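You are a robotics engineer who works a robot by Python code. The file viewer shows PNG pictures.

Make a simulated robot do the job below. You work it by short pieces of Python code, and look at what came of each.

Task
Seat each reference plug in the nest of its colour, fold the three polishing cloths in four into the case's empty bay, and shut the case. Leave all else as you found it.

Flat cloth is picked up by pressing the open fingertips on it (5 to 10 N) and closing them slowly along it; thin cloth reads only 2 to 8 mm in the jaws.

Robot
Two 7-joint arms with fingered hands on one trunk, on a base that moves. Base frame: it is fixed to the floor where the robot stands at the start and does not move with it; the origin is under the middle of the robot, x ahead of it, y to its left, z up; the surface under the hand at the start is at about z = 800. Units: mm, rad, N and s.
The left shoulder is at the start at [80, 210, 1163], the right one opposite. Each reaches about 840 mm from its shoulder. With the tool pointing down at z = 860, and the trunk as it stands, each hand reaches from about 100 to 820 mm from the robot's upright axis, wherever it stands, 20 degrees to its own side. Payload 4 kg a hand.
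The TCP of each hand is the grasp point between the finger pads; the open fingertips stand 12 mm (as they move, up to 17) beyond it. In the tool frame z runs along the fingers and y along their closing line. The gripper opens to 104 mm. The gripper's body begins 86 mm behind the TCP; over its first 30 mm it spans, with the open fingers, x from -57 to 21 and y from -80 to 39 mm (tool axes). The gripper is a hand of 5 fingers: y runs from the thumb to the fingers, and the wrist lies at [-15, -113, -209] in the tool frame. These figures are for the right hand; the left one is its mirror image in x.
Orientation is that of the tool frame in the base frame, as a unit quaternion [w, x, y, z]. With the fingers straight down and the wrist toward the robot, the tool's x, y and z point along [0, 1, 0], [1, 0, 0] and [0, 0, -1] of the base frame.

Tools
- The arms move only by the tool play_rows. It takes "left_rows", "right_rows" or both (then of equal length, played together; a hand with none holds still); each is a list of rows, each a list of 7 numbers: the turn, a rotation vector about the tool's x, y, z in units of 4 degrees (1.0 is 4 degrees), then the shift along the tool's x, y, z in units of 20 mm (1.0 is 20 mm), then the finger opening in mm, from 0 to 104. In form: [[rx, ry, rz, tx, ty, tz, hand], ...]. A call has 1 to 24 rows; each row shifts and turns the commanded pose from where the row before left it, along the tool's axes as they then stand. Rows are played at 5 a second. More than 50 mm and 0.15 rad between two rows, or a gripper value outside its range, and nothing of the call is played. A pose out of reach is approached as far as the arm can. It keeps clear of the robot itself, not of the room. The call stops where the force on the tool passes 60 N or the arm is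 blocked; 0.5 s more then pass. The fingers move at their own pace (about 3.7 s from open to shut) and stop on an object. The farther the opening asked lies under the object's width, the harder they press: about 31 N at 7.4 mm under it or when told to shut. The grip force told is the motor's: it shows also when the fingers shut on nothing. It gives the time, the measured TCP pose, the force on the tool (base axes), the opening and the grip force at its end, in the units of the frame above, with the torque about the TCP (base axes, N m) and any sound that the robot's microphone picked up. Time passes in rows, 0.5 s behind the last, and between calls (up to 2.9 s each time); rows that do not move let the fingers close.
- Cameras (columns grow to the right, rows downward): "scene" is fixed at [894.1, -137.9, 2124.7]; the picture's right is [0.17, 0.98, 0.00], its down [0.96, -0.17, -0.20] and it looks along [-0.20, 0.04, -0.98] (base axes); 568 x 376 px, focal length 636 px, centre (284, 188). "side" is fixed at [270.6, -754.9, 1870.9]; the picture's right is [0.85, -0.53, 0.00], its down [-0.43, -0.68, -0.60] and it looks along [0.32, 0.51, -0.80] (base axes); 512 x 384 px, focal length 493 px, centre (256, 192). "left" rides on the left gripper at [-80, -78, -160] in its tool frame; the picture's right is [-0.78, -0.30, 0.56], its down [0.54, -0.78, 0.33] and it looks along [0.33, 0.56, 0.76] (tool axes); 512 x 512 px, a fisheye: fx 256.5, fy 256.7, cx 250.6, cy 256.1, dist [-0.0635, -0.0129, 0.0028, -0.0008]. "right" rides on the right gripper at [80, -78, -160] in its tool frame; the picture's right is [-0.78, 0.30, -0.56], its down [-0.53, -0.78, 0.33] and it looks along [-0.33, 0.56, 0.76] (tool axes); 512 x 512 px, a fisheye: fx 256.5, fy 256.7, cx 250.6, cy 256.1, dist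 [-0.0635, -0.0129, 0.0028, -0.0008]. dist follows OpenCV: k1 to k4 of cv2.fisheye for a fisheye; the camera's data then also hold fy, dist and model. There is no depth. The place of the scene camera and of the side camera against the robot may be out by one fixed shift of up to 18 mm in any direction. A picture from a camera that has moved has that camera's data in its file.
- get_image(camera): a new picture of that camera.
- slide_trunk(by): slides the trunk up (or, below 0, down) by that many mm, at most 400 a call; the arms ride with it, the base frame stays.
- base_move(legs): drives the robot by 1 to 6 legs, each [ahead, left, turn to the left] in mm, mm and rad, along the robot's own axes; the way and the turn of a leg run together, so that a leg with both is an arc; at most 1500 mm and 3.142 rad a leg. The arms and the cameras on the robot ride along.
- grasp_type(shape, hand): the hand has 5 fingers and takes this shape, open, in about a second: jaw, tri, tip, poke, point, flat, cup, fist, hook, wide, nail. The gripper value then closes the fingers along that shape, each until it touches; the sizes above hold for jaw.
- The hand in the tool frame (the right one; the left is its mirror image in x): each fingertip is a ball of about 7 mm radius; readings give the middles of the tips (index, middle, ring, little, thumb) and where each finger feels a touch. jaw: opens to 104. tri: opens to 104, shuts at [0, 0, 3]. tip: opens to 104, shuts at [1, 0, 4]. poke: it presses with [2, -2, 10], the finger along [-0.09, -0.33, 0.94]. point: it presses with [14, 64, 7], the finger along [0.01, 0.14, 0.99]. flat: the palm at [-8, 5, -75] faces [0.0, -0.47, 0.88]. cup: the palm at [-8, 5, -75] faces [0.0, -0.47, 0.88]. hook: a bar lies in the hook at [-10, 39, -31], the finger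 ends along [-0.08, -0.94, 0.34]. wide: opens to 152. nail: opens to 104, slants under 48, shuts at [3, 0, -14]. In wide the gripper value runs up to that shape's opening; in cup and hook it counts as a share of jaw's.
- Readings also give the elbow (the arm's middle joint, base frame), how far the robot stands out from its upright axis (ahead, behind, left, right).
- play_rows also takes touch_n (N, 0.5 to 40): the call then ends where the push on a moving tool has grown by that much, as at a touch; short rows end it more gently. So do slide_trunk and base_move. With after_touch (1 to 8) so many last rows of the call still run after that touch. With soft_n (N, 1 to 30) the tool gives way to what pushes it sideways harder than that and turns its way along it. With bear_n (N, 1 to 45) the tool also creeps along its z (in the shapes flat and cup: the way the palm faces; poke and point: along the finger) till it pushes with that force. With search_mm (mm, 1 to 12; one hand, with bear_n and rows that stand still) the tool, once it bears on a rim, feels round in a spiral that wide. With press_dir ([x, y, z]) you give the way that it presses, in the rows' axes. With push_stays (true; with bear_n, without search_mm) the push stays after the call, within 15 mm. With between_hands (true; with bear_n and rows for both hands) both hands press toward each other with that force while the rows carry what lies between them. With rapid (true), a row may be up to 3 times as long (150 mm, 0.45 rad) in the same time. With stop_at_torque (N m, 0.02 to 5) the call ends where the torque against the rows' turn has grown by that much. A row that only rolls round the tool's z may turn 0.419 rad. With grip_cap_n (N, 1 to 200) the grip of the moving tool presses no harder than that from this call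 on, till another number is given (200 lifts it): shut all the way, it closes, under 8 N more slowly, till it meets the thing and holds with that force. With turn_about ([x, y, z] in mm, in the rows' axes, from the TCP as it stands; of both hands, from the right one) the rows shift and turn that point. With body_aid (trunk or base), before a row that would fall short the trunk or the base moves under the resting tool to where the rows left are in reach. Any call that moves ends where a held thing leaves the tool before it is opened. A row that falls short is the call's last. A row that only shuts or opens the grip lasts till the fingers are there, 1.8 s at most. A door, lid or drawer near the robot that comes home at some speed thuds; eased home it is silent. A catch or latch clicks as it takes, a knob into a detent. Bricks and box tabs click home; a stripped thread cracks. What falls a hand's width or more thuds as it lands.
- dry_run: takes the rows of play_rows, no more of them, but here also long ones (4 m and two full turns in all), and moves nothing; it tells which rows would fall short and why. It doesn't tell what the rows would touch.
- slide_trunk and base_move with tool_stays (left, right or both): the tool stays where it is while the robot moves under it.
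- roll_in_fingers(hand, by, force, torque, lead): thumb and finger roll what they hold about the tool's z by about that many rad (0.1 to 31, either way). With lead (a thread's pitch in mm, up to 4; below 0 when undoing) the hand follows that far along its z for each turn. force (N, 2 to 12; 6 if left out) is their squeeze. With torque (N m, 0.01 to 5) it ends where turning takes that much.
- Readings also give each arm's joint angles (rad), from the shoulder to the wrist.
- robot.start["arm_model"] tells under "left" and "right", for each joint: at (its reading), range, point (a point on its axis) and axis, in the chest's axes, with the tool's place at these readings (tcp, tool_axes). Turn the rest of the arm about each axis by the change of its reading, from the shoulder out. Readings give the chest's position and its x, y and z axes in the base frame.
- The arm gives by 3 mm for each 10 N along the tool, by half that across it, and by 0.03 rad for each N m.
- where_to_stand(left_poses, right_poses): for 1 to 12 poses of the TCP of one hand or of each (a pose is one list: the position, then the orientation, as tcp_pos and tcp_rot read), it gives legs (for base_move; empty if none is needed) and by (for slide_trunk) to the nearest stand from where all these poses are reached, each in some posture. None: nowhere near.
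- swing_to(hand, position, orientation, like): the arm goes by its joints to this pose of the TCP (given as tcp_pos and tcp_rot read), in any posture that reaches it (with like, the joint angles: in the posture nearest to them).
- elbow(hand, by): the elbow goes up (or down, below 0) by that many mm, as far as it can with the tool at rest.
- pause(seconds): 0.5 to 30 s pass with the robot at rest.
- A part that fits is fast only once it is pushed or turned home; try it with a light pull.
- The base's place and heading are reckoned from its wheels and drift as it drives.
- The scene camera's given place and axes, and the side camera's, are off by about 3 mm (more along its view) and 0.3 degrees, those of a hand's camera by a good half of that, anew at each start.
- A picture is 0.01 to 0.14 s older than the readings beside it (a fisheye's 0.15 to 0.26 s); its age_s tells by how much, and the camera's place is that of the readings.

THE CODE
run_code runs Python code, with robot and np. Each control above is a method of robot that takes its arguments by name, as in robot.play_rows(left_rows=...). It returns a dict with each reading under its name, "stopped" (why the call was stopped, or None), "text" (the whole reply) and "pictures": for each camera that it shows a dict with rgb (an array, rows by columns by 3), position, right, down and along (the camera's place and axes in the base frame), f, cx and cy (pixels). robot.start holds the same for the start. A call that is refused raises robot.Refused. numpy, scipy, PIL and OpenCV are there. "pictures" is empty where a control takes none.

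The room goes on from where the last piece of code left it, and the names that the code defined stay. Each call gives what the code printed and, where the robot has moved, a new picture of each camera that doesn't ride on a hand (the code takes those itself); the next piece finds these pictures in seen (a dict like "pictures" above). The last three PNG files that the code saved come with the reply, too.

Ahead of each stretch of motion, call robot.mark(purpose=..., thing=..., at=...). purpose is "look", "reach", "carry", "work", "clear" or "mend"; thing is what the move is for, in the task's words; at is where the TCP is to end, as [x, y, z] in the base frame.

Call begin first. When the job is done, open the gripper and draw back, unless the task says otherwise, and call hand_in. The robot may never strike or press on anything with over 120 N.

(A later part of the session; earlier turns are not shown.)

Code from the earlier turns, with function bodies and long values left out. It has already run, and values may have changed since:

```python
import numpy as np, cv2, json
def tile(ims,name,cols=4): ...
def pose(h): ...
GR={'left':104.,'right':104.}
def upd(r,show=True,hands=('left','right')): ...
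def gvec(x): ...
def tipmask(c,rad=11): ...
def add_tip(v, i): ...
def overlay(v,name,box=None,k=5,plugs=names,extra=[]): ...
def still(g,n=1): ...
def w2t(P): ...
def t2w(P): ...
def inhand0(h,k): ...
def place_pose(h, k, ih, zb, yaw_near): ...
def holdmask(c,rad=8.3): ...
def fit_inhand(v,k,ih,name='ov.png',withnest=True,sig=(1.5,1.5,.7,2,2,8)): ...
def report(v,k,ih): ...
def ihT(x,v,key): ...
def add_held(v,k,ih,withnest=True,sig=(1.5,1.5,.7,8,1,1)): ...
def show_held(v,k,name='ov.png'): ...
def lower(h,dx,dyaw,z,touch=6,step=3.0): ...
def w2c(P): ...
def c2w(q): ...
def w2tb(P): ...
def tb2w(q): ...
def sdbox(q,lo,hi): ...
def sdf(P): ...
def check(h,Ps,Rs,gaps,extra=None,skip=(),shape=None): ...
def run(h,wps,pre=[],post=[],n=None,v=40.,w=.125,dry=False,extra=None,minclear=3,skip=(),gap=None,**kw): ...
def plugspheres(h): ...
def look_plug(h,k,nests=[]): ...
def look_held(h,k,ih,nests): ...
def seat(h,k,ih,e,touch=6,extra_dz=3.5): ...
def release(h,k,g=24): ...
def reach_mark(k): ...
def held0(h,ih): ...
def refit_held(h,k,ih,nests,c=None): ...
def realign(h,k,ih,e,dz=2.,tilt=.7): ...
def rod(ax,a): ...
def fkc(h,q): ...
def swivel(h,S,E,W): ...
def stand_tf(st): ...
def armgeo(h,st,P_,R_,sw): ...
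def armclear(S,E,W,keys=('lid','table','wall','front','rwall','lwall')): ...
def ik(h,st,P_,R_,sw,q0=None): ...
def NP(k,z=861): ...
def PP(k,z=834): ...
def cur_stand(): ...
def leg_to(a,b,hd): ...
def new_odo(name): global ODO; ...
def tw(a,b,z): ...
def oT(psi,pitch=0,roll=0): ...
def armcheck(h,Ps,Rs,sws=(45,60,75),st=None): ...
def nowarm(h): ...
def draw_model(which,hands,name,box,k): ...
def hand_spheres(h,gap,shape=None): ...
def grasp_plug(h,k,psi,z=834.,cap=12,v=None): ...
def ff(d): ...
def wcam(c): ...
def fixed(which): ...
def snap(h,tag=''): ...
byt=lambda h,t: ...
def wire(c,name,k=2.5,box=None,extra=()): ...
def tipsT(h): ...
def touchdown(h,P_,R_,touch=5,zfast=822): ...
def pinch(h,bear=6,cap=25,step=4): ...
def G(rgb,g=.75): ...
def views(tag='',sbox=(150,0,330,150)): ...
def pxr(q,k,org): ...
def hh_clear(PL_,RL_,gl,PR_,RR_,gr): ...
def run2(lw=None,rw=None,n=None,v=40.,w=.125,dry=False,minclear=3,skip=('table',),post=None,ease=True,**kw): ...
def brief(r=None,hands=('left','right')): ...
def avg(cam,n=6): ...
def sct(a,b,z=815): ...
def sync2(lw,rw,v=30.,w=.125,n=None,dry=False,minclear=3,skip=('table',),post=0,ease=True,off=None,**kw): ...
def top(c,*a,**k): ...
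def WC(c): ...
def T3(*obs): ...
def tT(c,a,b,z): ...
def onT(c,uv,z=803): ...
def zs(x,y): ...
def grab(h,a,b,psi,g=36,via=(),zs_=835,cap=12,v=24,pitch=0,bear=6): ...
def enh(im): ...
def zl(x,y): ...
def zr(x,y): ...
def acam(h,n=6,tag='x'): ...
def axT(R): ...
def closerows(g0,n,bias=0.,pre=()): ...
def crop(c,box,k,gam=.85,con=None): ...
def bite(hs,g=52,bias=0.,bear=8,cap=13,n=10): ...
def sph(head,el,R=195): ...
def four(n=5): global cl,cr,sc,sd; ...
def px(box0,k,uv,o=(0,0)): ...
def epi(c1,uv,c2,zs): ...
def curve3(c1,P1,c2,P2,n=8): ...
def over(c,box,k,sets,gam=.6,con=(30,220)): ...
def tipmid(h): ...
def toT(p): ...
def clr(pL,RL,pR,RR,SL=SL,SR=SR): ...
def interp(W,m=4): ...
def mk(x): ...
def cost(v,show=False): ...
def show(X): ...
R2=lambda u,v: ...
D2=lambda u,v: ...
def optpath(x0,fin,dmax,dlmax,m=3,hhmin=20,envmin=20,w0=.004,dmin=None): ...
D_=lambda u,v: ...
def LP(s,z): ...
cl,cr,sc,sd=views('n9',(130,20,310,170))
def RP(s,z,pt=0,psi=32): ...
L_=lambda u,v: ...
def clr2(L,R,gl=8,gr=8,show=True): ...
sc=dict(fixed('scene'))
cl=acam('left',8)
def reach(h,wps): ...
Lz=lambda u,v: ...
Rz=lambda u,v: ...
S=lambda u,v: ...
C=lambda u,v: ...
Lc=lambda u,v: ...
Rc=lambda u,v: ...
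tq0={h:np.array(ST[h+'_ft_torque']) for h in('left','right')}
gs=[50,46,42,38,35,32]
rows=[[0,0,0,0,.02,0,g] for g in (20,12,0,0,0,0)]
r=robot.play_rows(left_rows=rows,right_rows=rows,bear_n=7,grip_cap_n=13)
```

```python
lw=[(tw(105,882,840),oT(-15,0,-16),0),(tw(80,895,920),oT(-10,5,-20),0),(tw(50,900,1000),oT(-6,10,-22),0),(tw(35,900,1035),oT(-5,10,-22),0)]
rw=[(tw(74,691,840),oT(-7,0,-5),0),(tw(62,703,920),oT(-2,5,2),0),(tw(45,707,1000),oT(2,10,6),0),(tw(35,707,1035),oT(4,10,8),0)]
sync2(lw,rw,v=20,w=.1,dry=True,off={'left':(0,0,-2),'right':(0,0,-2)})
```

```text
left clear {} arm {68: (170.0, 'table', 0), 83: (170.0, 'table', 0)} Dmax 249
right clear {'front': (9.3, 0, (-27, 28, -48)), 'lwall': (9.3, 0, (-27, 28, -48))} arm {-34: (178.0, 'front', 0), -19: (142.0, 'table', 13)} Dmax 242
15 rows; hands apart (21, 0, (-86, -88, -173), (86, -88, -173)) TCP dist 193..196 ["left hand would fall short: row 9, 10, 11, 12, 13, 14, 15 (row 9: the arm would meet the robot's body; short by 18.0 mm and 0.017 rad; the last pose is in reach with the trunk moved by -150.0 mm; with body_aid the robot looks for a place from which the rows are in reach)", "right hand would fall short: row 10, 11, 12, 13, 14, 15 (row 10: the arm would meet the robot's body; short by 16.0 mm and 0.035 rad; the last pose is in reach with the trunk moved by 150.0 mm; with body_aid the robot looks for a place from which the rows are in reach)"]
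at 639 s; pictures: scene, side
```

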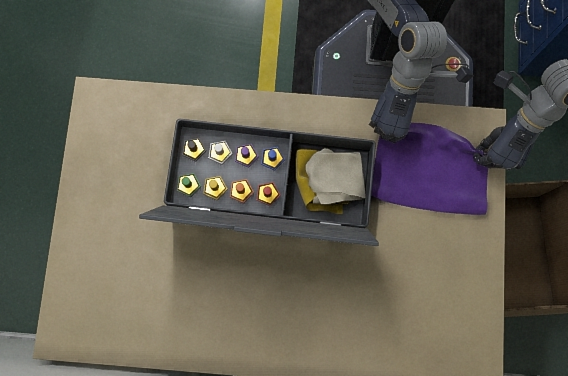

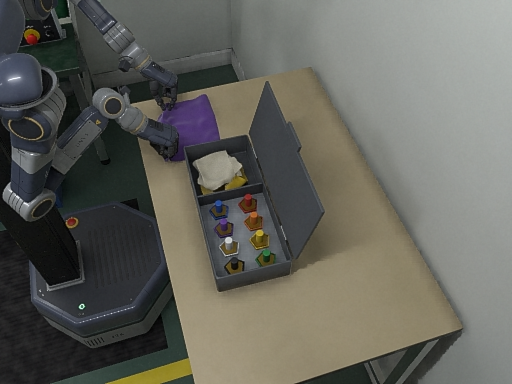

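```python
for a0,pt in ((75,0),(90,0),(105,0),(90,5)):
    lw=[(tw(107,882,840),oT(-15,0,-16),0),(tw(100,895,920),oT(-10,pt/2,-20),0),(tw(a0+2,900,1030),oT(-6,pt,-20),0),(tw(a0+110,900,930),oT(-5,pt,-22),0),(tw(a0+225,900,825),oT(-5,0,-26),0)]
    rw=[(tw(75,691,840),oT(-7,0,-5),0),(tw(a0-5,703,920),oT(-2,pt/2,0),0),(tw(a0,707,1030),oT(2,pt,2),0),(tw(a0+110,707,930),oT(2,pt,-2),0),(tw(a0+225,707,825),oT(0,0,-10),0)]
    print(a0,pt); sync2(lw,rw,v=30,w=.1,dry=True)
```

```text
75 0
left clear {} arm {68: (171.0, 'table', 19), 83: (171.0, 'table', 19)} Dmax 407
right clear {'front': (9.7, 0, (-27, 28, -48)), 'back': (21.0, 19, (-43, 0, -43)), 'lwall': (9.7, 0, (-27, 28, -48)), 'lid': (14.6, 17, (-43, 20, -35))} arm {-34: (103.0, 'table', 19), -19: (76.0, 'table', 19)} Dmax 418
20 rows; hands apart (21, 0, (-86, -88, -173), (86, -88, -173)) TCP dist 193..195 ['every row is in reach']
90 0
left clear {} arm {68: (171.0, 'table', 19), 83: (171.0, 'table', 19)} Dmax 420
right clear {'front': (10.1, 0, (-27, 28, -48)), 'back': (25.1, 18, (-43, 0, -43)), 'lwall': (10.1, 0, (-27, 28, -48)), 'lid': (15.5, 17, (-42, 24, -76))} arm {-34: (100.0, 'table', 19), -19: (73.0, 'table', 19)} Dmax 431
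20 rows; hands apart (21, 0, (-86, -88, -173), (86, -88, -173)) TCP dist 192..195 ['every row is in reach']
105 0
left clear {} arm {68: (171.0, 'table', 19), 83: (171.0, 'table', 19)} Dmax 434
right clear {'front': (10.4, 0, (-27, 28, -48)), 'lwall': (10.4, 0, (-27, 28, -48)), 'lid': (13.7, 16, (-42, 24, -76))} arm {-34: (98.0, 'table', 19), -19: (72.0, 'table', 19)} Dmax 445
20 rows; hands apart (21, 0, (-86, -88, -173), (86, -88, -173)) TCP dist 192..195 ['every row is in reach']
90 5
left clear {} arm {68: (171.0, 'table', 19), 83: (171.0, 'table', 19)} Dmax 420
right clear {'front': (10.1, 0, (-27, 28, -48)), 'back': (25.0, 18, (-43, 0, -43)), 'lwall': (10.1, 0, (-27, 28, -48)), 'lid': (15.5, 17, (-42, 24, -76))} arm {-34: (100.0, 'table', 19), -19: (73.0, 'table', 19)} Dmax 431
20 rows; hands apart (21, 0, (-86, -88, -173), (86, -88, -173)) TCP dist 192..195 ['every row is in reach']
at 639 s; pictures: scene, side
```

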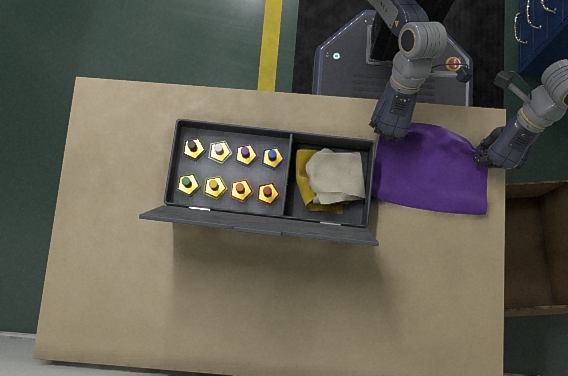

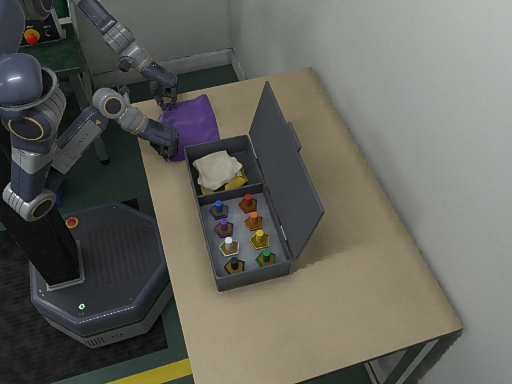

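```python
lw=[(tw(107,882,840),oT(-15,0,-16),0),(tw(95,895,920),oT(-10,0,-20),0),(tw(77,900,1030),oT(-6,0,-20),0)]
rw=[(tw(75,691,840),oT(-7,0,-5),0),(tw(72,703,920),oT(-2,0,0),0),(tw(75,707,1030),oT(2,0,2),0)]
robot.mark(purpose='work',thing='lift the purple cloth to hang flat',at=[float(x) for x in tw(75,707,1030)])
r=sync2(lw,rw,v=20,w=.1,off={'left':(0,0,-2),'right':(0,0,-2)},post=2)
four(2);four(4)
for h in('left','right'):
    t=tipsT(h)[[0,4]]; print(h,t,np.linalg.norm(t[0]-t[1]))
tile([crop(cl,(160,170,500,500),2.8,gam=.6,con=(20,230)),crop(cr,(20,170,360,500),2.8,gam=.6,con=(20,230))],'h.png',2)
tile([crop(sd,(100,0,260,170),5.5,gam=.6),crop(sc,(360,40,540,220),5,gam=.6)],'f.png',2)
```

```text
left clear {} arm {68: (170.0, 'table', 0), 83: (170.0, 'table', 0)} Dmax 249
right clear {'front': (9.2, 0, (-27, 28, -48)), 'lwall': (9.2, 0, (-27, 28, -48))} arm {-34: (171.0, 'table', 11), -19: (114.0, 'table', 11)} Dmax 242
14 rows; hands apart (21, 0, (-86, -88, -173), (86, -88, -173)) TCP dist 193..196 ['every row is in reach']
t 645.2 stopped None []
   left T [  78.4  899.8 1028.8] psi -6.1 F [0.4, 0.6, -0.2] gap 7.6 grip 5.9 sw 91 tips [[-1.5, 8.2, 2.5], [-0.9, -6.9, 1.5]]
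   right T [  75.8  706.8 1028.9] psi 2.1 F [-1.0, 1.3, -0.5] gap 7.2 grip 5.0 sw -38 tips [[1.8, 6.8, 3.3], [1.0, -8.2, 2.4]]
left [[  86.34  896.69 1026.98]
 [  71.43  899.2  1027.69]] 15.144966160411126
right [[  82.52  709.   1025.64]
 [  67.56  707.62 1026.56]] 15.048255712872551
at 646 s; pictures: scene, side, h.png, f.png
```

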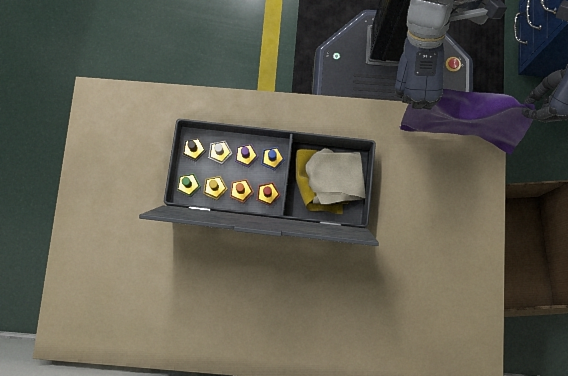

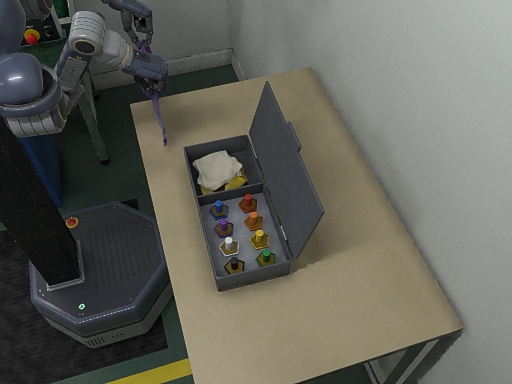

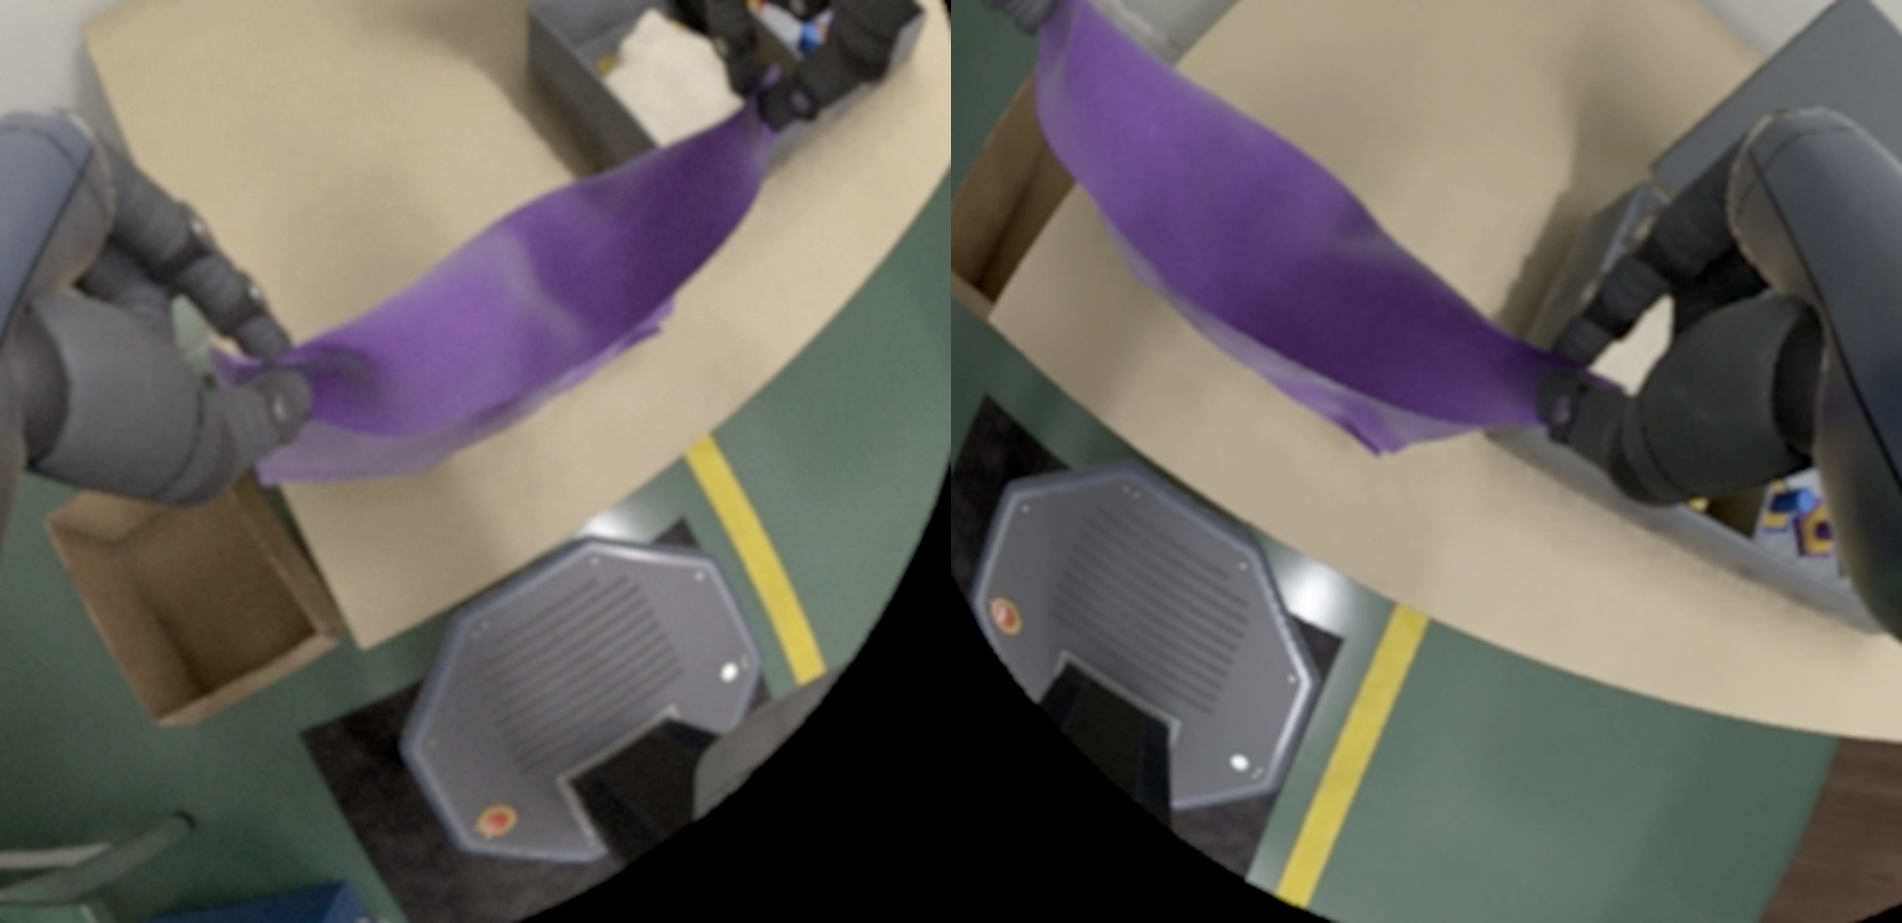

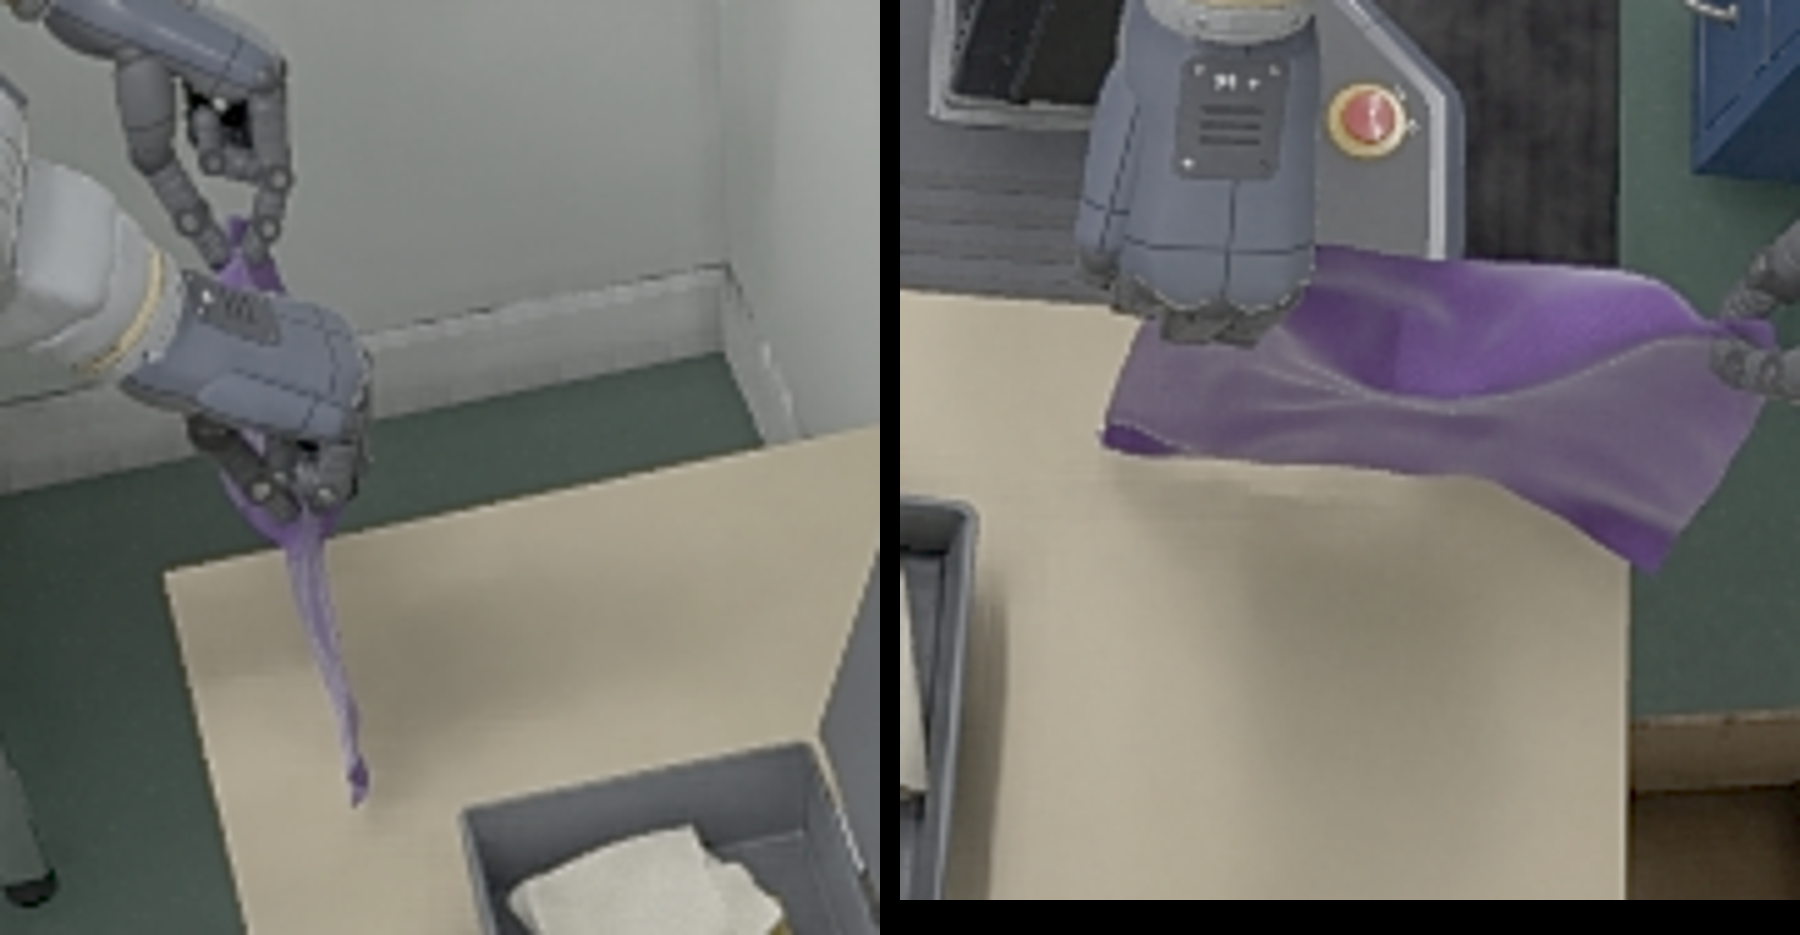

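```python
four(10)
S=lambda u,v:px((100,0),5.5,(u,v)); C=lambda u,v:px((360,40),5,(u,v),(900,0)); Lc=lambda u,v:px((160,170),2.8,(u,v)); Rc=lambda u,v:px((20,170),2.8,(u,v),(951,0))
print('P1',T3((sd,S(355,805)),(cr,Rc(1383,457)),(cl,Lc(662,330)),(sc,C(1100,438))))
print('P4',T3((cl,Lc(260,483)),(sc,C(1655,572))))
print('mid',T3((cl,Lc(430,470)),(sc,C(1490,480))))
tile([crop(cr,(135,295,205,345),9,gam=.5,con=(40,230)),crop(cl,(355,260,415,315),9,gam=.5,con=(40,230)),crop(sc,(395,110,435,140),15,gam=.5,con=(40,230)),crop(sd,(150,120,180,152),15,gam=.5,con=(40,230))],'h.png',2)
```

```text
P1 (array([ 69.9, 705.6, 829.4]), array([ 0.1,  0.4, -0.4, -0.6, -0.2, -0.3, -0.6, -1. ]))
P4 (array([113.1, 944. , 826.8]), array([ 1.1, -0.1,  1.4,  0.5]))
mid (array([ 75.8, 864.3, 833.9]), array([-2.3, -0.3, -2.6, -1.9]))
at 646 s; pictures: h.png
```

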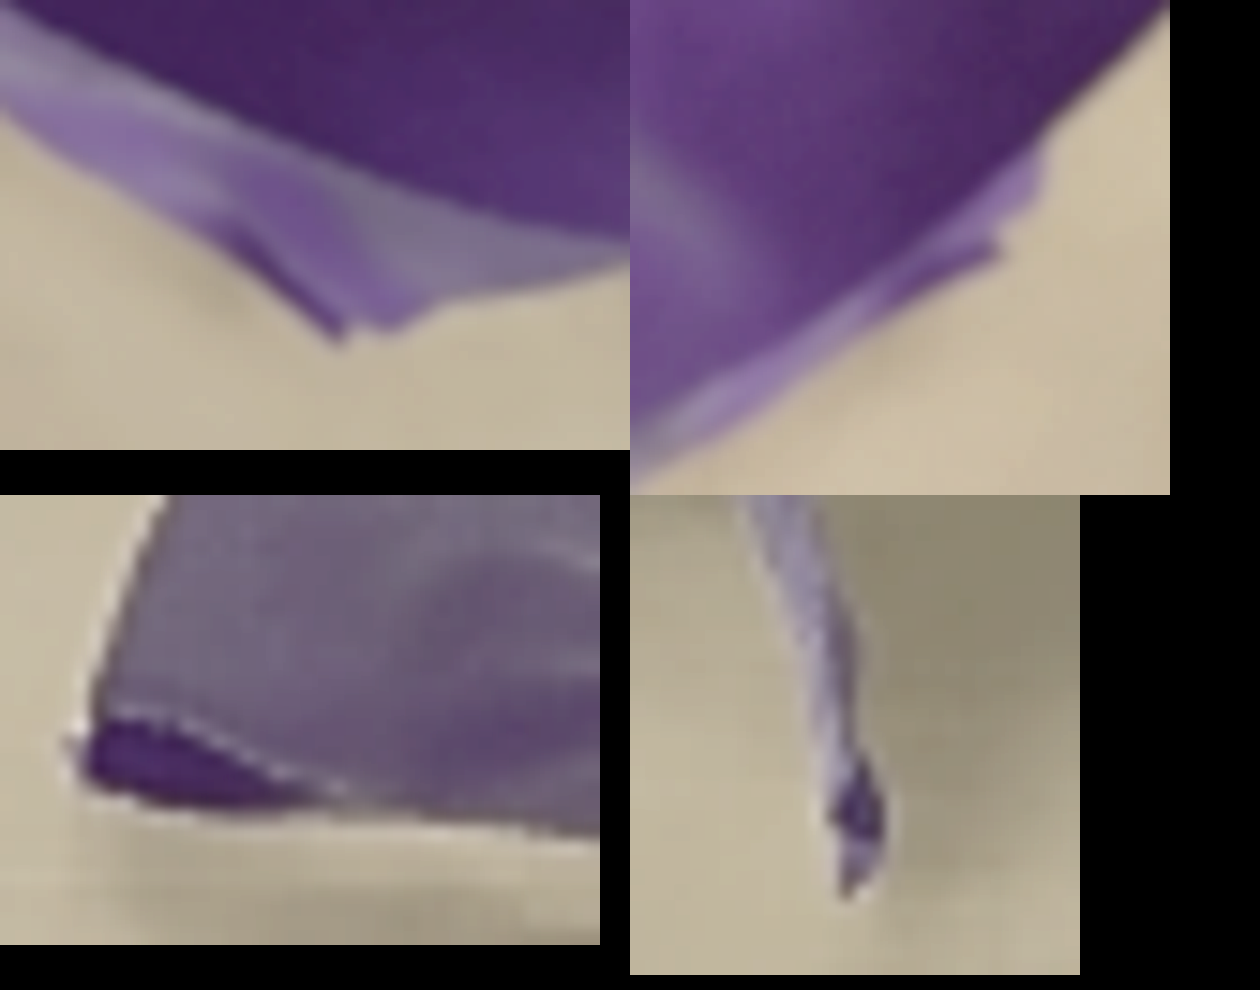

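```python
pts=[(84,1002,-12),(135,992,-14),(200,952,-8),(262,888,-1),(318,830,0)]
lw=[(tw(a+1,899+db,z),oT(-5,0,lr),0) for (a,z,db),lr in zip(pts,(-20,-20,-22,-25,-26))]
rw=[(tw(a,707+db,z),oT(1,0,rr),0) for (a,z,db),rr in zip(pts,(2,0,-4,-10,-10))]
robot.mark(purpose='work',thing='lay the purple cloth flat for the first fold',at=[float(x) for x in tw(318,707,830)])
r=sync2(lw,rw,v=20,w=.1)
four(4)
for h in('left','right'):
    t=tipsT(h)[[0,4]]; print(h,t,np.linalg.norm(t[0]-t[1]))
tile([top(c,60,380,640,950,z=803,k=2,gam=.6,grid=50) for c in (sc,cr,cl)],'t.png',3)
tile([crop(cl,(160,170,500,512),2.7,gam=.6,con=(20,230)),crop(cr,(20,170,360,512),2.7,gam=.6,con=(20,230))],'h.png',2)
```

```text
left clear {} arm {76: (175.0, 'table', 18), 91: (175.0, 'table', 18)} Dmax 422
right clear {'back': (29.9, 17, (-43, 0, -43)), 'lid': (16.6, 15, (-43, 20, -35))} arm {-53: (109.0, 'lid', 18), -38: (108.0, 'table', 18)} Dmax 432
19 rows; hands apart (38, 11, (-86, -88, -173), (86, -88, -173)) TCP dist 192..193 ['every row is in reach']
t 649.9 stopped None []
   left T [319.2 900.1 830.2] psi -5.0 F [-0.4, 1.3, 0.1] gap 7.6 grip 6.0 sw 90 tips [[-1.5, 8.2, 2.5], [-0.9, -6.9, 1.5]]
   right T [318.3 707.9 830.4] psi 1.1 F [0.0, 0.5, 1.1] gap 7.2 grip 5.7 sw -46 tips [[1.8, 6.8, 3.3], [1.0, -8.2, 2.4]]
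left [[327.17 897.01 828.57]
 [312.21 899.28 829.26]] 15.144966160411064
right [[325.06 709.24 826.87]
 [310.07 708.32 827.83]] 15.048255712872502
at 650 s; pictures: scene, side, t.png, h.png
```

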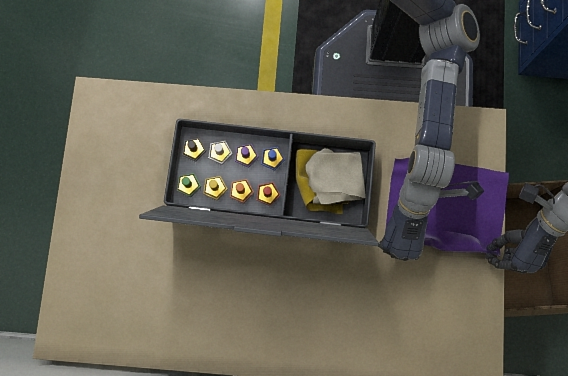

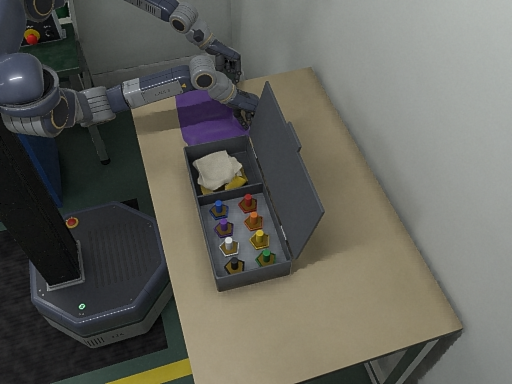

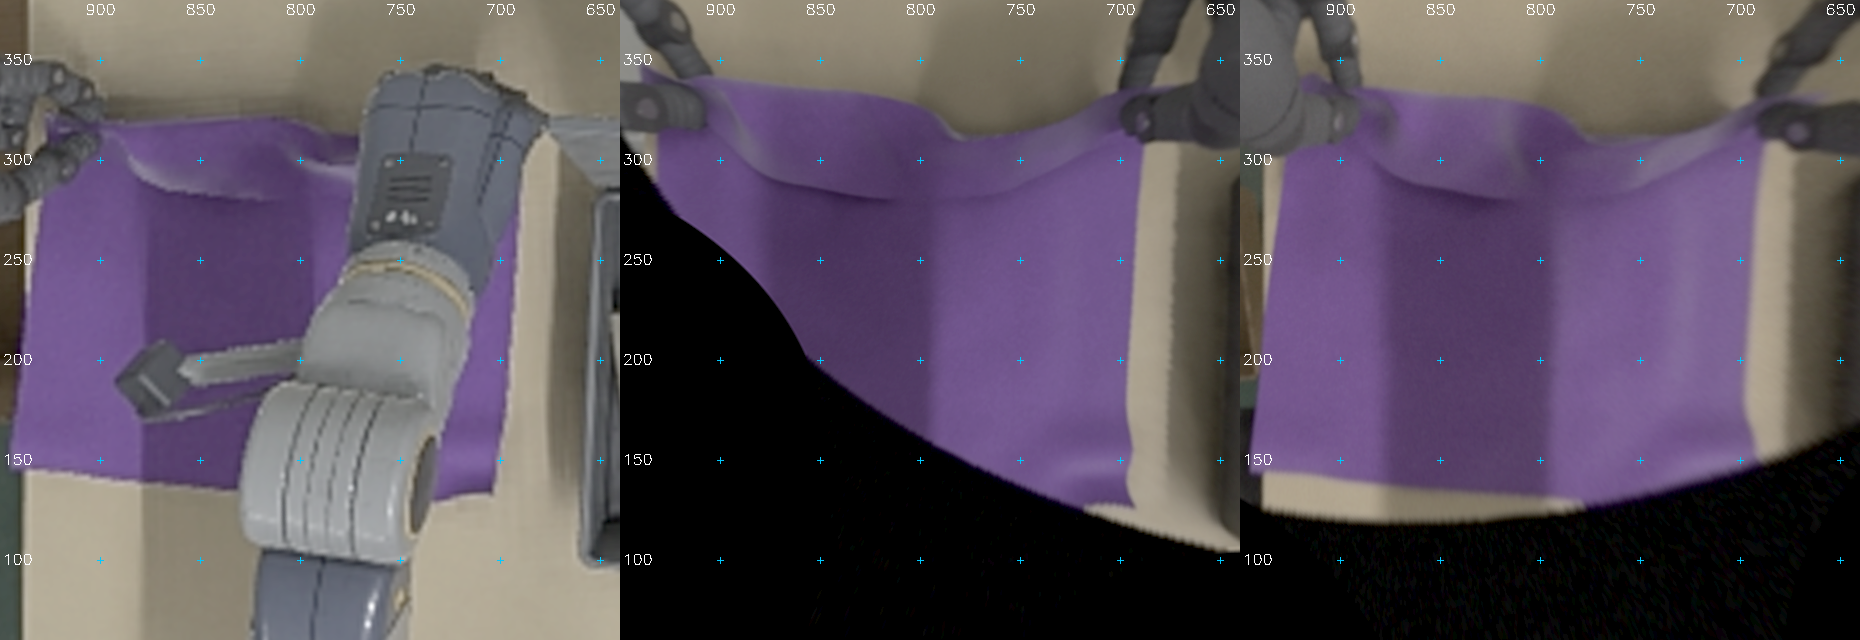

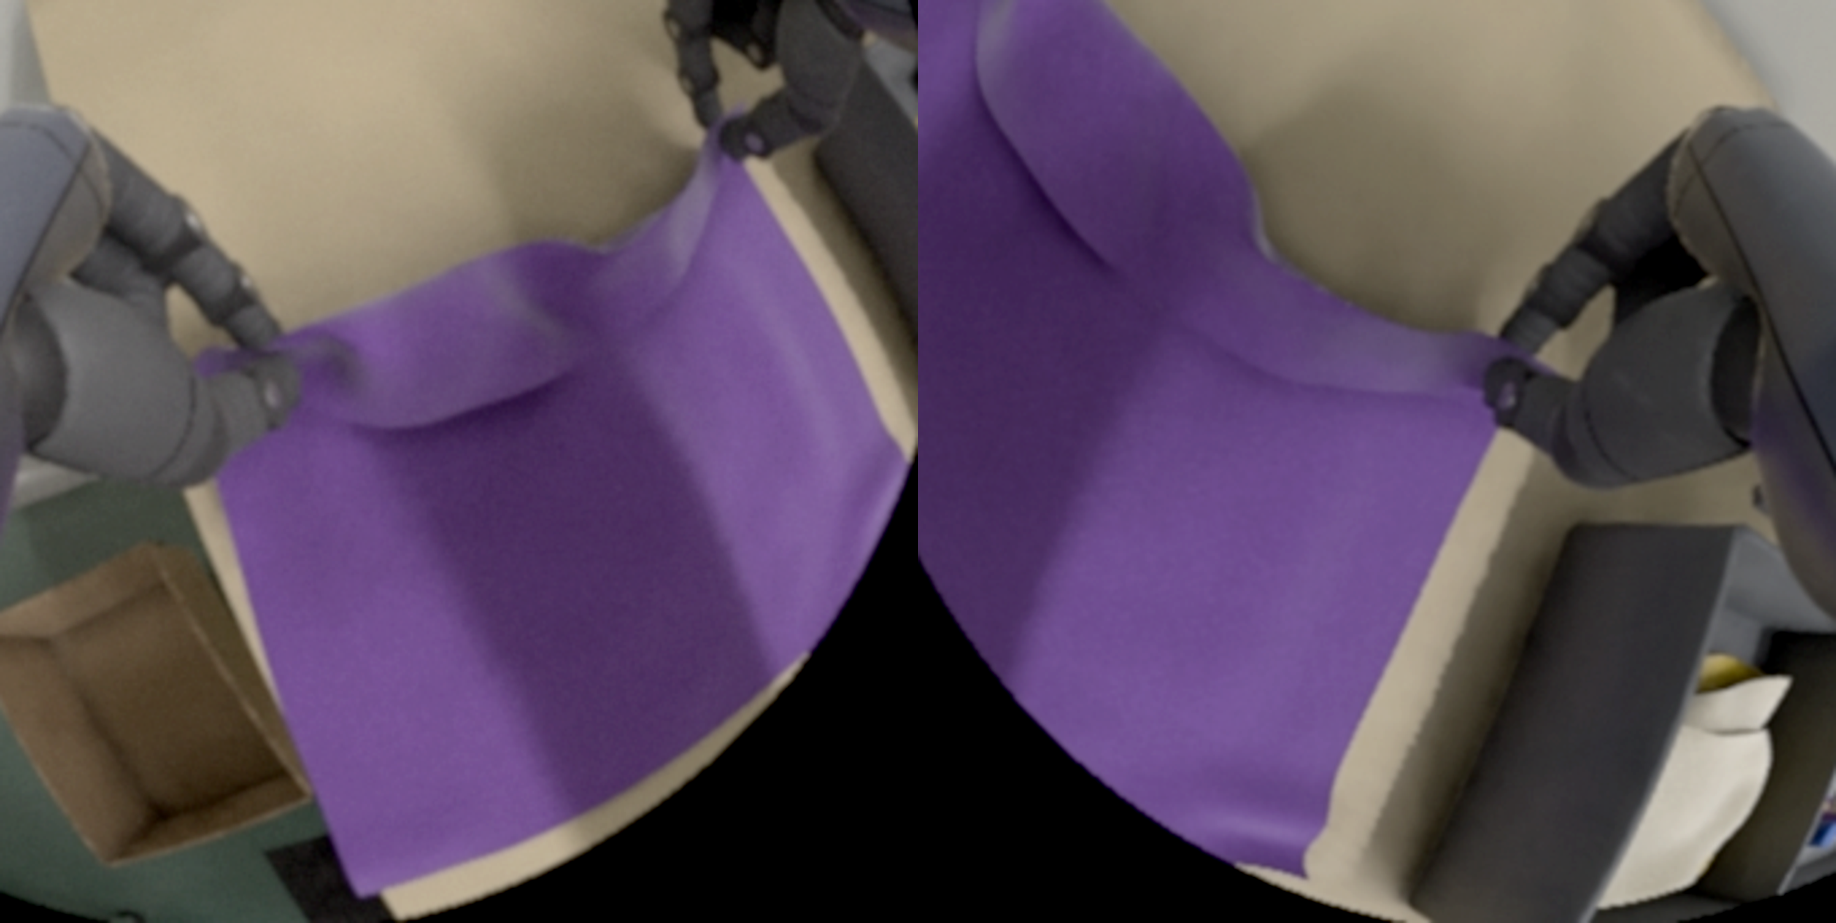

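```python
pts=[(308,709,856,0),(278,713,880,-2),(240,716,885,-5),(203,719,868,-8),(180,721,842,-8)]
lw=[(tw(a+d,b+193,z),oT(-7,p,-24),0) for (a,b,z,p),d in zip(pts,(3,6,8,10,10))]
rw=[(tw(a,b,z),oT(-2,p,rr),0) for (a,b,z,p),rr in zip(pts,(-10,-8,-5,-3,-3))]
robot.mark(purpose='work',thing='first fold of the purple cloth',at=[float(x) for x in tw(174,721,826)])
r=sync2(lw,rw,v=15,w=.1)
four(4)
tile([top(c,60,380,640,960,z=806,k=2,gam=.6,grid=50) for c in (sc,cr,cl)],'t.png',3)
tile([crop(cl,(160,130,500,470),2.7,gam=.6,con=(20,230)),crop(cr,(20,130,360,470),2.7,gam=.6,con=(20,230))],'h.png',2)
crop(sd,(150,60,260,160),9,gam=.6).save('f.png')
```

```text
left clear {} arm {75: (182.0, 'table', 0), 90: (182.0, 'table', 0)} Dmax 420
right clear {'lwall': (22.7, 14, (-43, 20, -35)), 'lid': (18.0, 0, (-42, -5, -98))} arm {-61: (112.0, 'lid', 0), -46: (112.0, 'lid', 0)} Dmax 429
15 rows; hands apart (35, 2, (-86, -88, -173), (86, -88, -173)) TCP dist 192..193 ['every row is in reach']
t 653.4 stopped None []
   left T [189.9 914.  841.6] psi -6.6 F [1.3, 1.6, -0.2] gap 7.6 grip 5.6 sw 92 tips [[-1.5, 8.2, 2.5], [-0.9, -6.9, 1.5]]
   right T [180.4 720.9 842.3] psi -2.0 F [0.3, -0.7, 1.0] gap 7.2 grip 6.4 sw -46 tips [[1.8, 6.8, 3.3], [1.0, -8.2, 2.4]]
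at 653 s; pictures: scene, side, t.png, h.png, f.png
```

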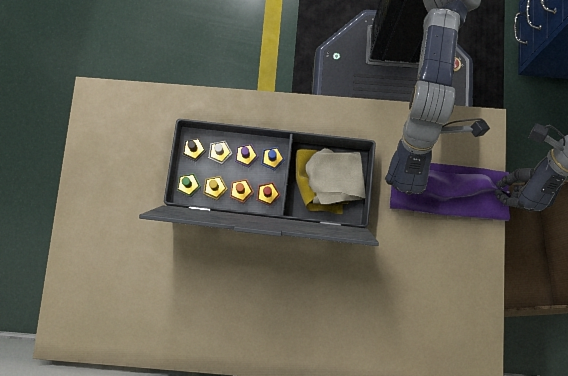

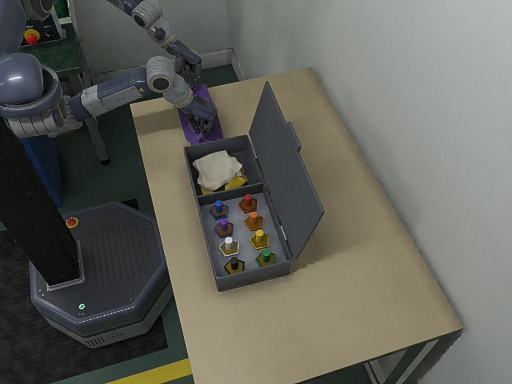

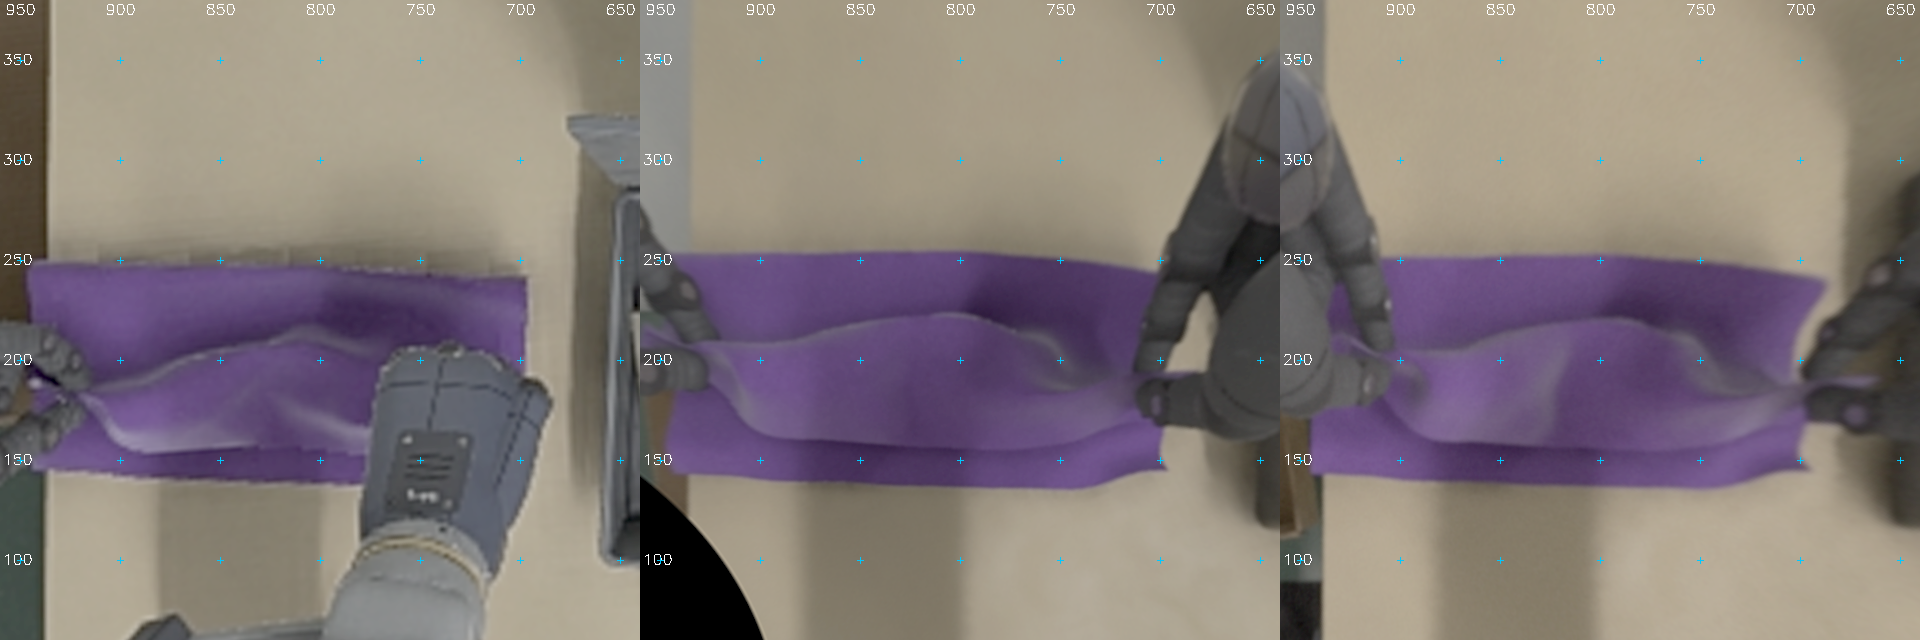

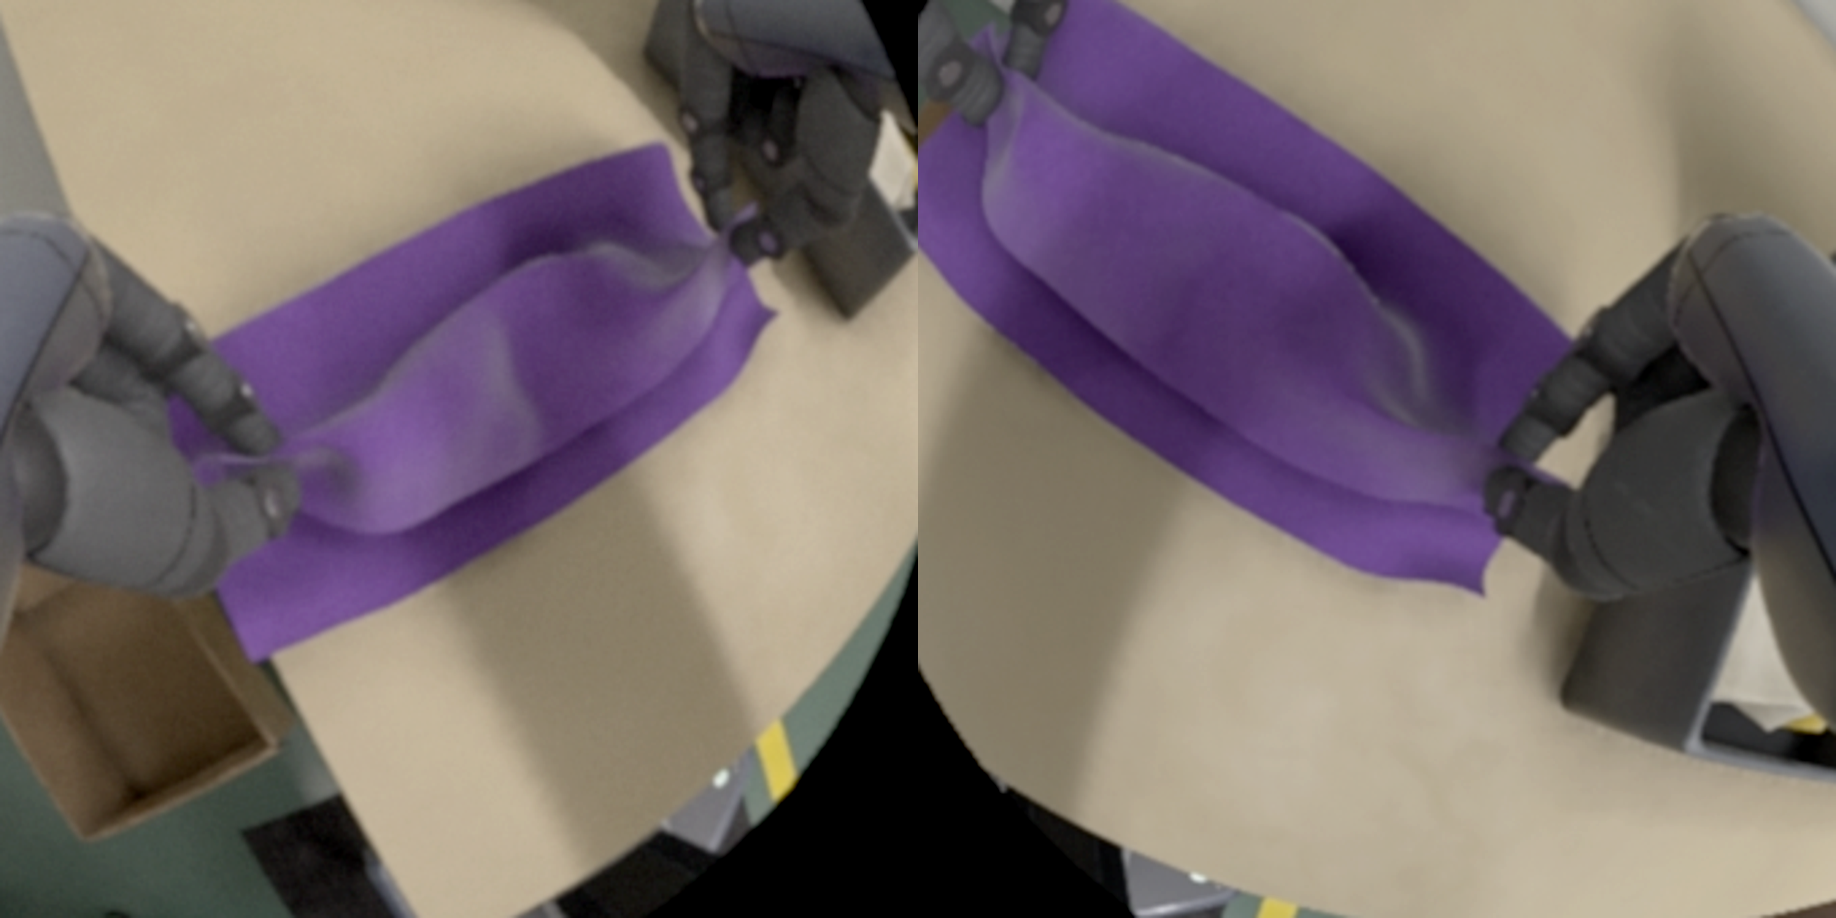

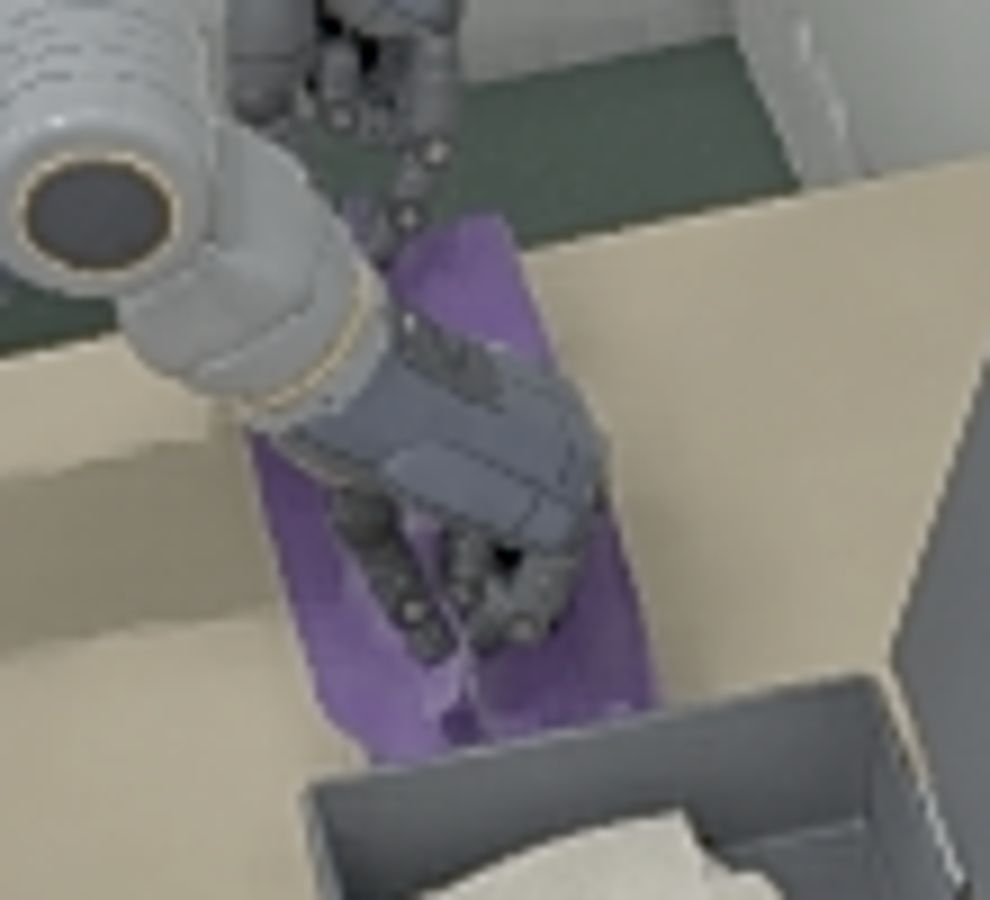

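```python
r=sync2([(tw(184,914,826),oT(-7,-3,-22),0)],[(tw(175,721,826),oT(-2,-3,-3),0)],v=8,ease=False)
robot.mark(purpose='clear',thing='purple cloth, folded once',at=[float(x) for x in tw(150,721,870)])
rows=[[0,0,0,0,-.15,0,14],[0,0,0,0,-.15,0,22],[0,0,0,0,-.2,0,28],[0,0,0,0,-.2,0,34],[0,0,0,0,-.2,0,40],[0,0,0,0,-.2,0,44],[0,0,0,0,-.1,0,44]]
r=robot.play_rows(left_rows=rows,right_rows=rows); GR['left']=GR['right']=44; upd(r,False); brief(r)
r=sync2([(tw(152,918,850),oT(-7,-2,-22),48),(tw(150,918,885),oT(-7,0,-22),52)],[(tw(144,722,850),oT(-2,-2,-3),48),(tw(142,722,885),oT(0,0,-2),52)],v=20)
four(6)
tile([top(c,60,330,640,960,z=806,k=2,gam=.6,grid=50) for c in (sc,cr,cl)],'t.png',3)
tile([crop(cl,(160,130,500,470),2.7,gam=.6,con=(20,230)),crop(cr,(20,130,360,470),2.7,gam=.6,con=(20,230))],'h.png',2)
```

```text
left clear {} arm {77: (185.0, 'table', 2), 92: (185.0, 'table', 2)} Dmax 316
right clear {'lwall': (21.9, 1, (-43, 20, -35))} arm {-61: (142.0, 'front', 2), -46: (142.0, 'front', 2)} Dmax 325
3 rows; hands apart (41, 2, (-86, -88, -173), (86, -88, -173)) TCP dist 193..193 ['every row is in reach']
t 654.4 stopped None []
   left T [184.1 913.6 826.6] psi -7.0 F [2.6, 0.0, 0.7] gap 7.6 grip 5.5 sw 88 tips [[-1.5, 8.2, 2.5], [-0.9, -6.9, 1.5]]
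   right T [175.5 721.5 825.9] psi -2.0 F [-2.0, -0.1, 1.6] gap 7.2 grip 6.0 sw -42 tips [[1.8, 6.8, 3.3], [1.0, -8.2, 2.4]]
t 656.1 stopped None []
   left T [160.6 917.  827.7] psi -7.0 F [1.7, 0.3, -0.2] gap 42.8 grip 0.0 sw 87 tips [[0.1, 29.4, 4.4], [0.1, -29.7, 2.7]]
   right T [150.8 722.1 826.8] psi -2.0 F [0.0, -0.7, 1.0] gap 43.6 grip 0.1 sw -42 tips [[-0.1, 29.6, 4.1], [0.2, -29.6, 3.0]]
left clear {} arm {72: (194.0, 'table', 0), 87: (194.0, 'table', 0)} Dmax 281
right clear {'lwall': (22.0, 0, (-43, 20, -35))} arm {-57: (157.0, 'front', 0), -42: (157.0, 'front', 0)} Dmax 294
5 rows; hands apart (43, 0, (-86, -88, -173), (86, -88, -173)) TCP dist 196..196 ['every row is in reach']
t 657.6 stopped None []
   left T [149.5 918.5 885.2] psi -7.4 F [0.5, 0.0, -1.4] gap 50.8 grip 0.0 sw 89 tips [[-0.1, 32.7, 3.5], [0.3, -35.4, 2.8]]
   right T [141.9 721.8 885.6] psi -0.3 F [0.0, -0.5, 0.2] gap 51.1 grip 0.1 sw -43 tips [[0.3, 33.1, 3.9], [-0.1, -34.6, 3.3]]
at 658 s; pictures: scene, side, t.png, h.png
```

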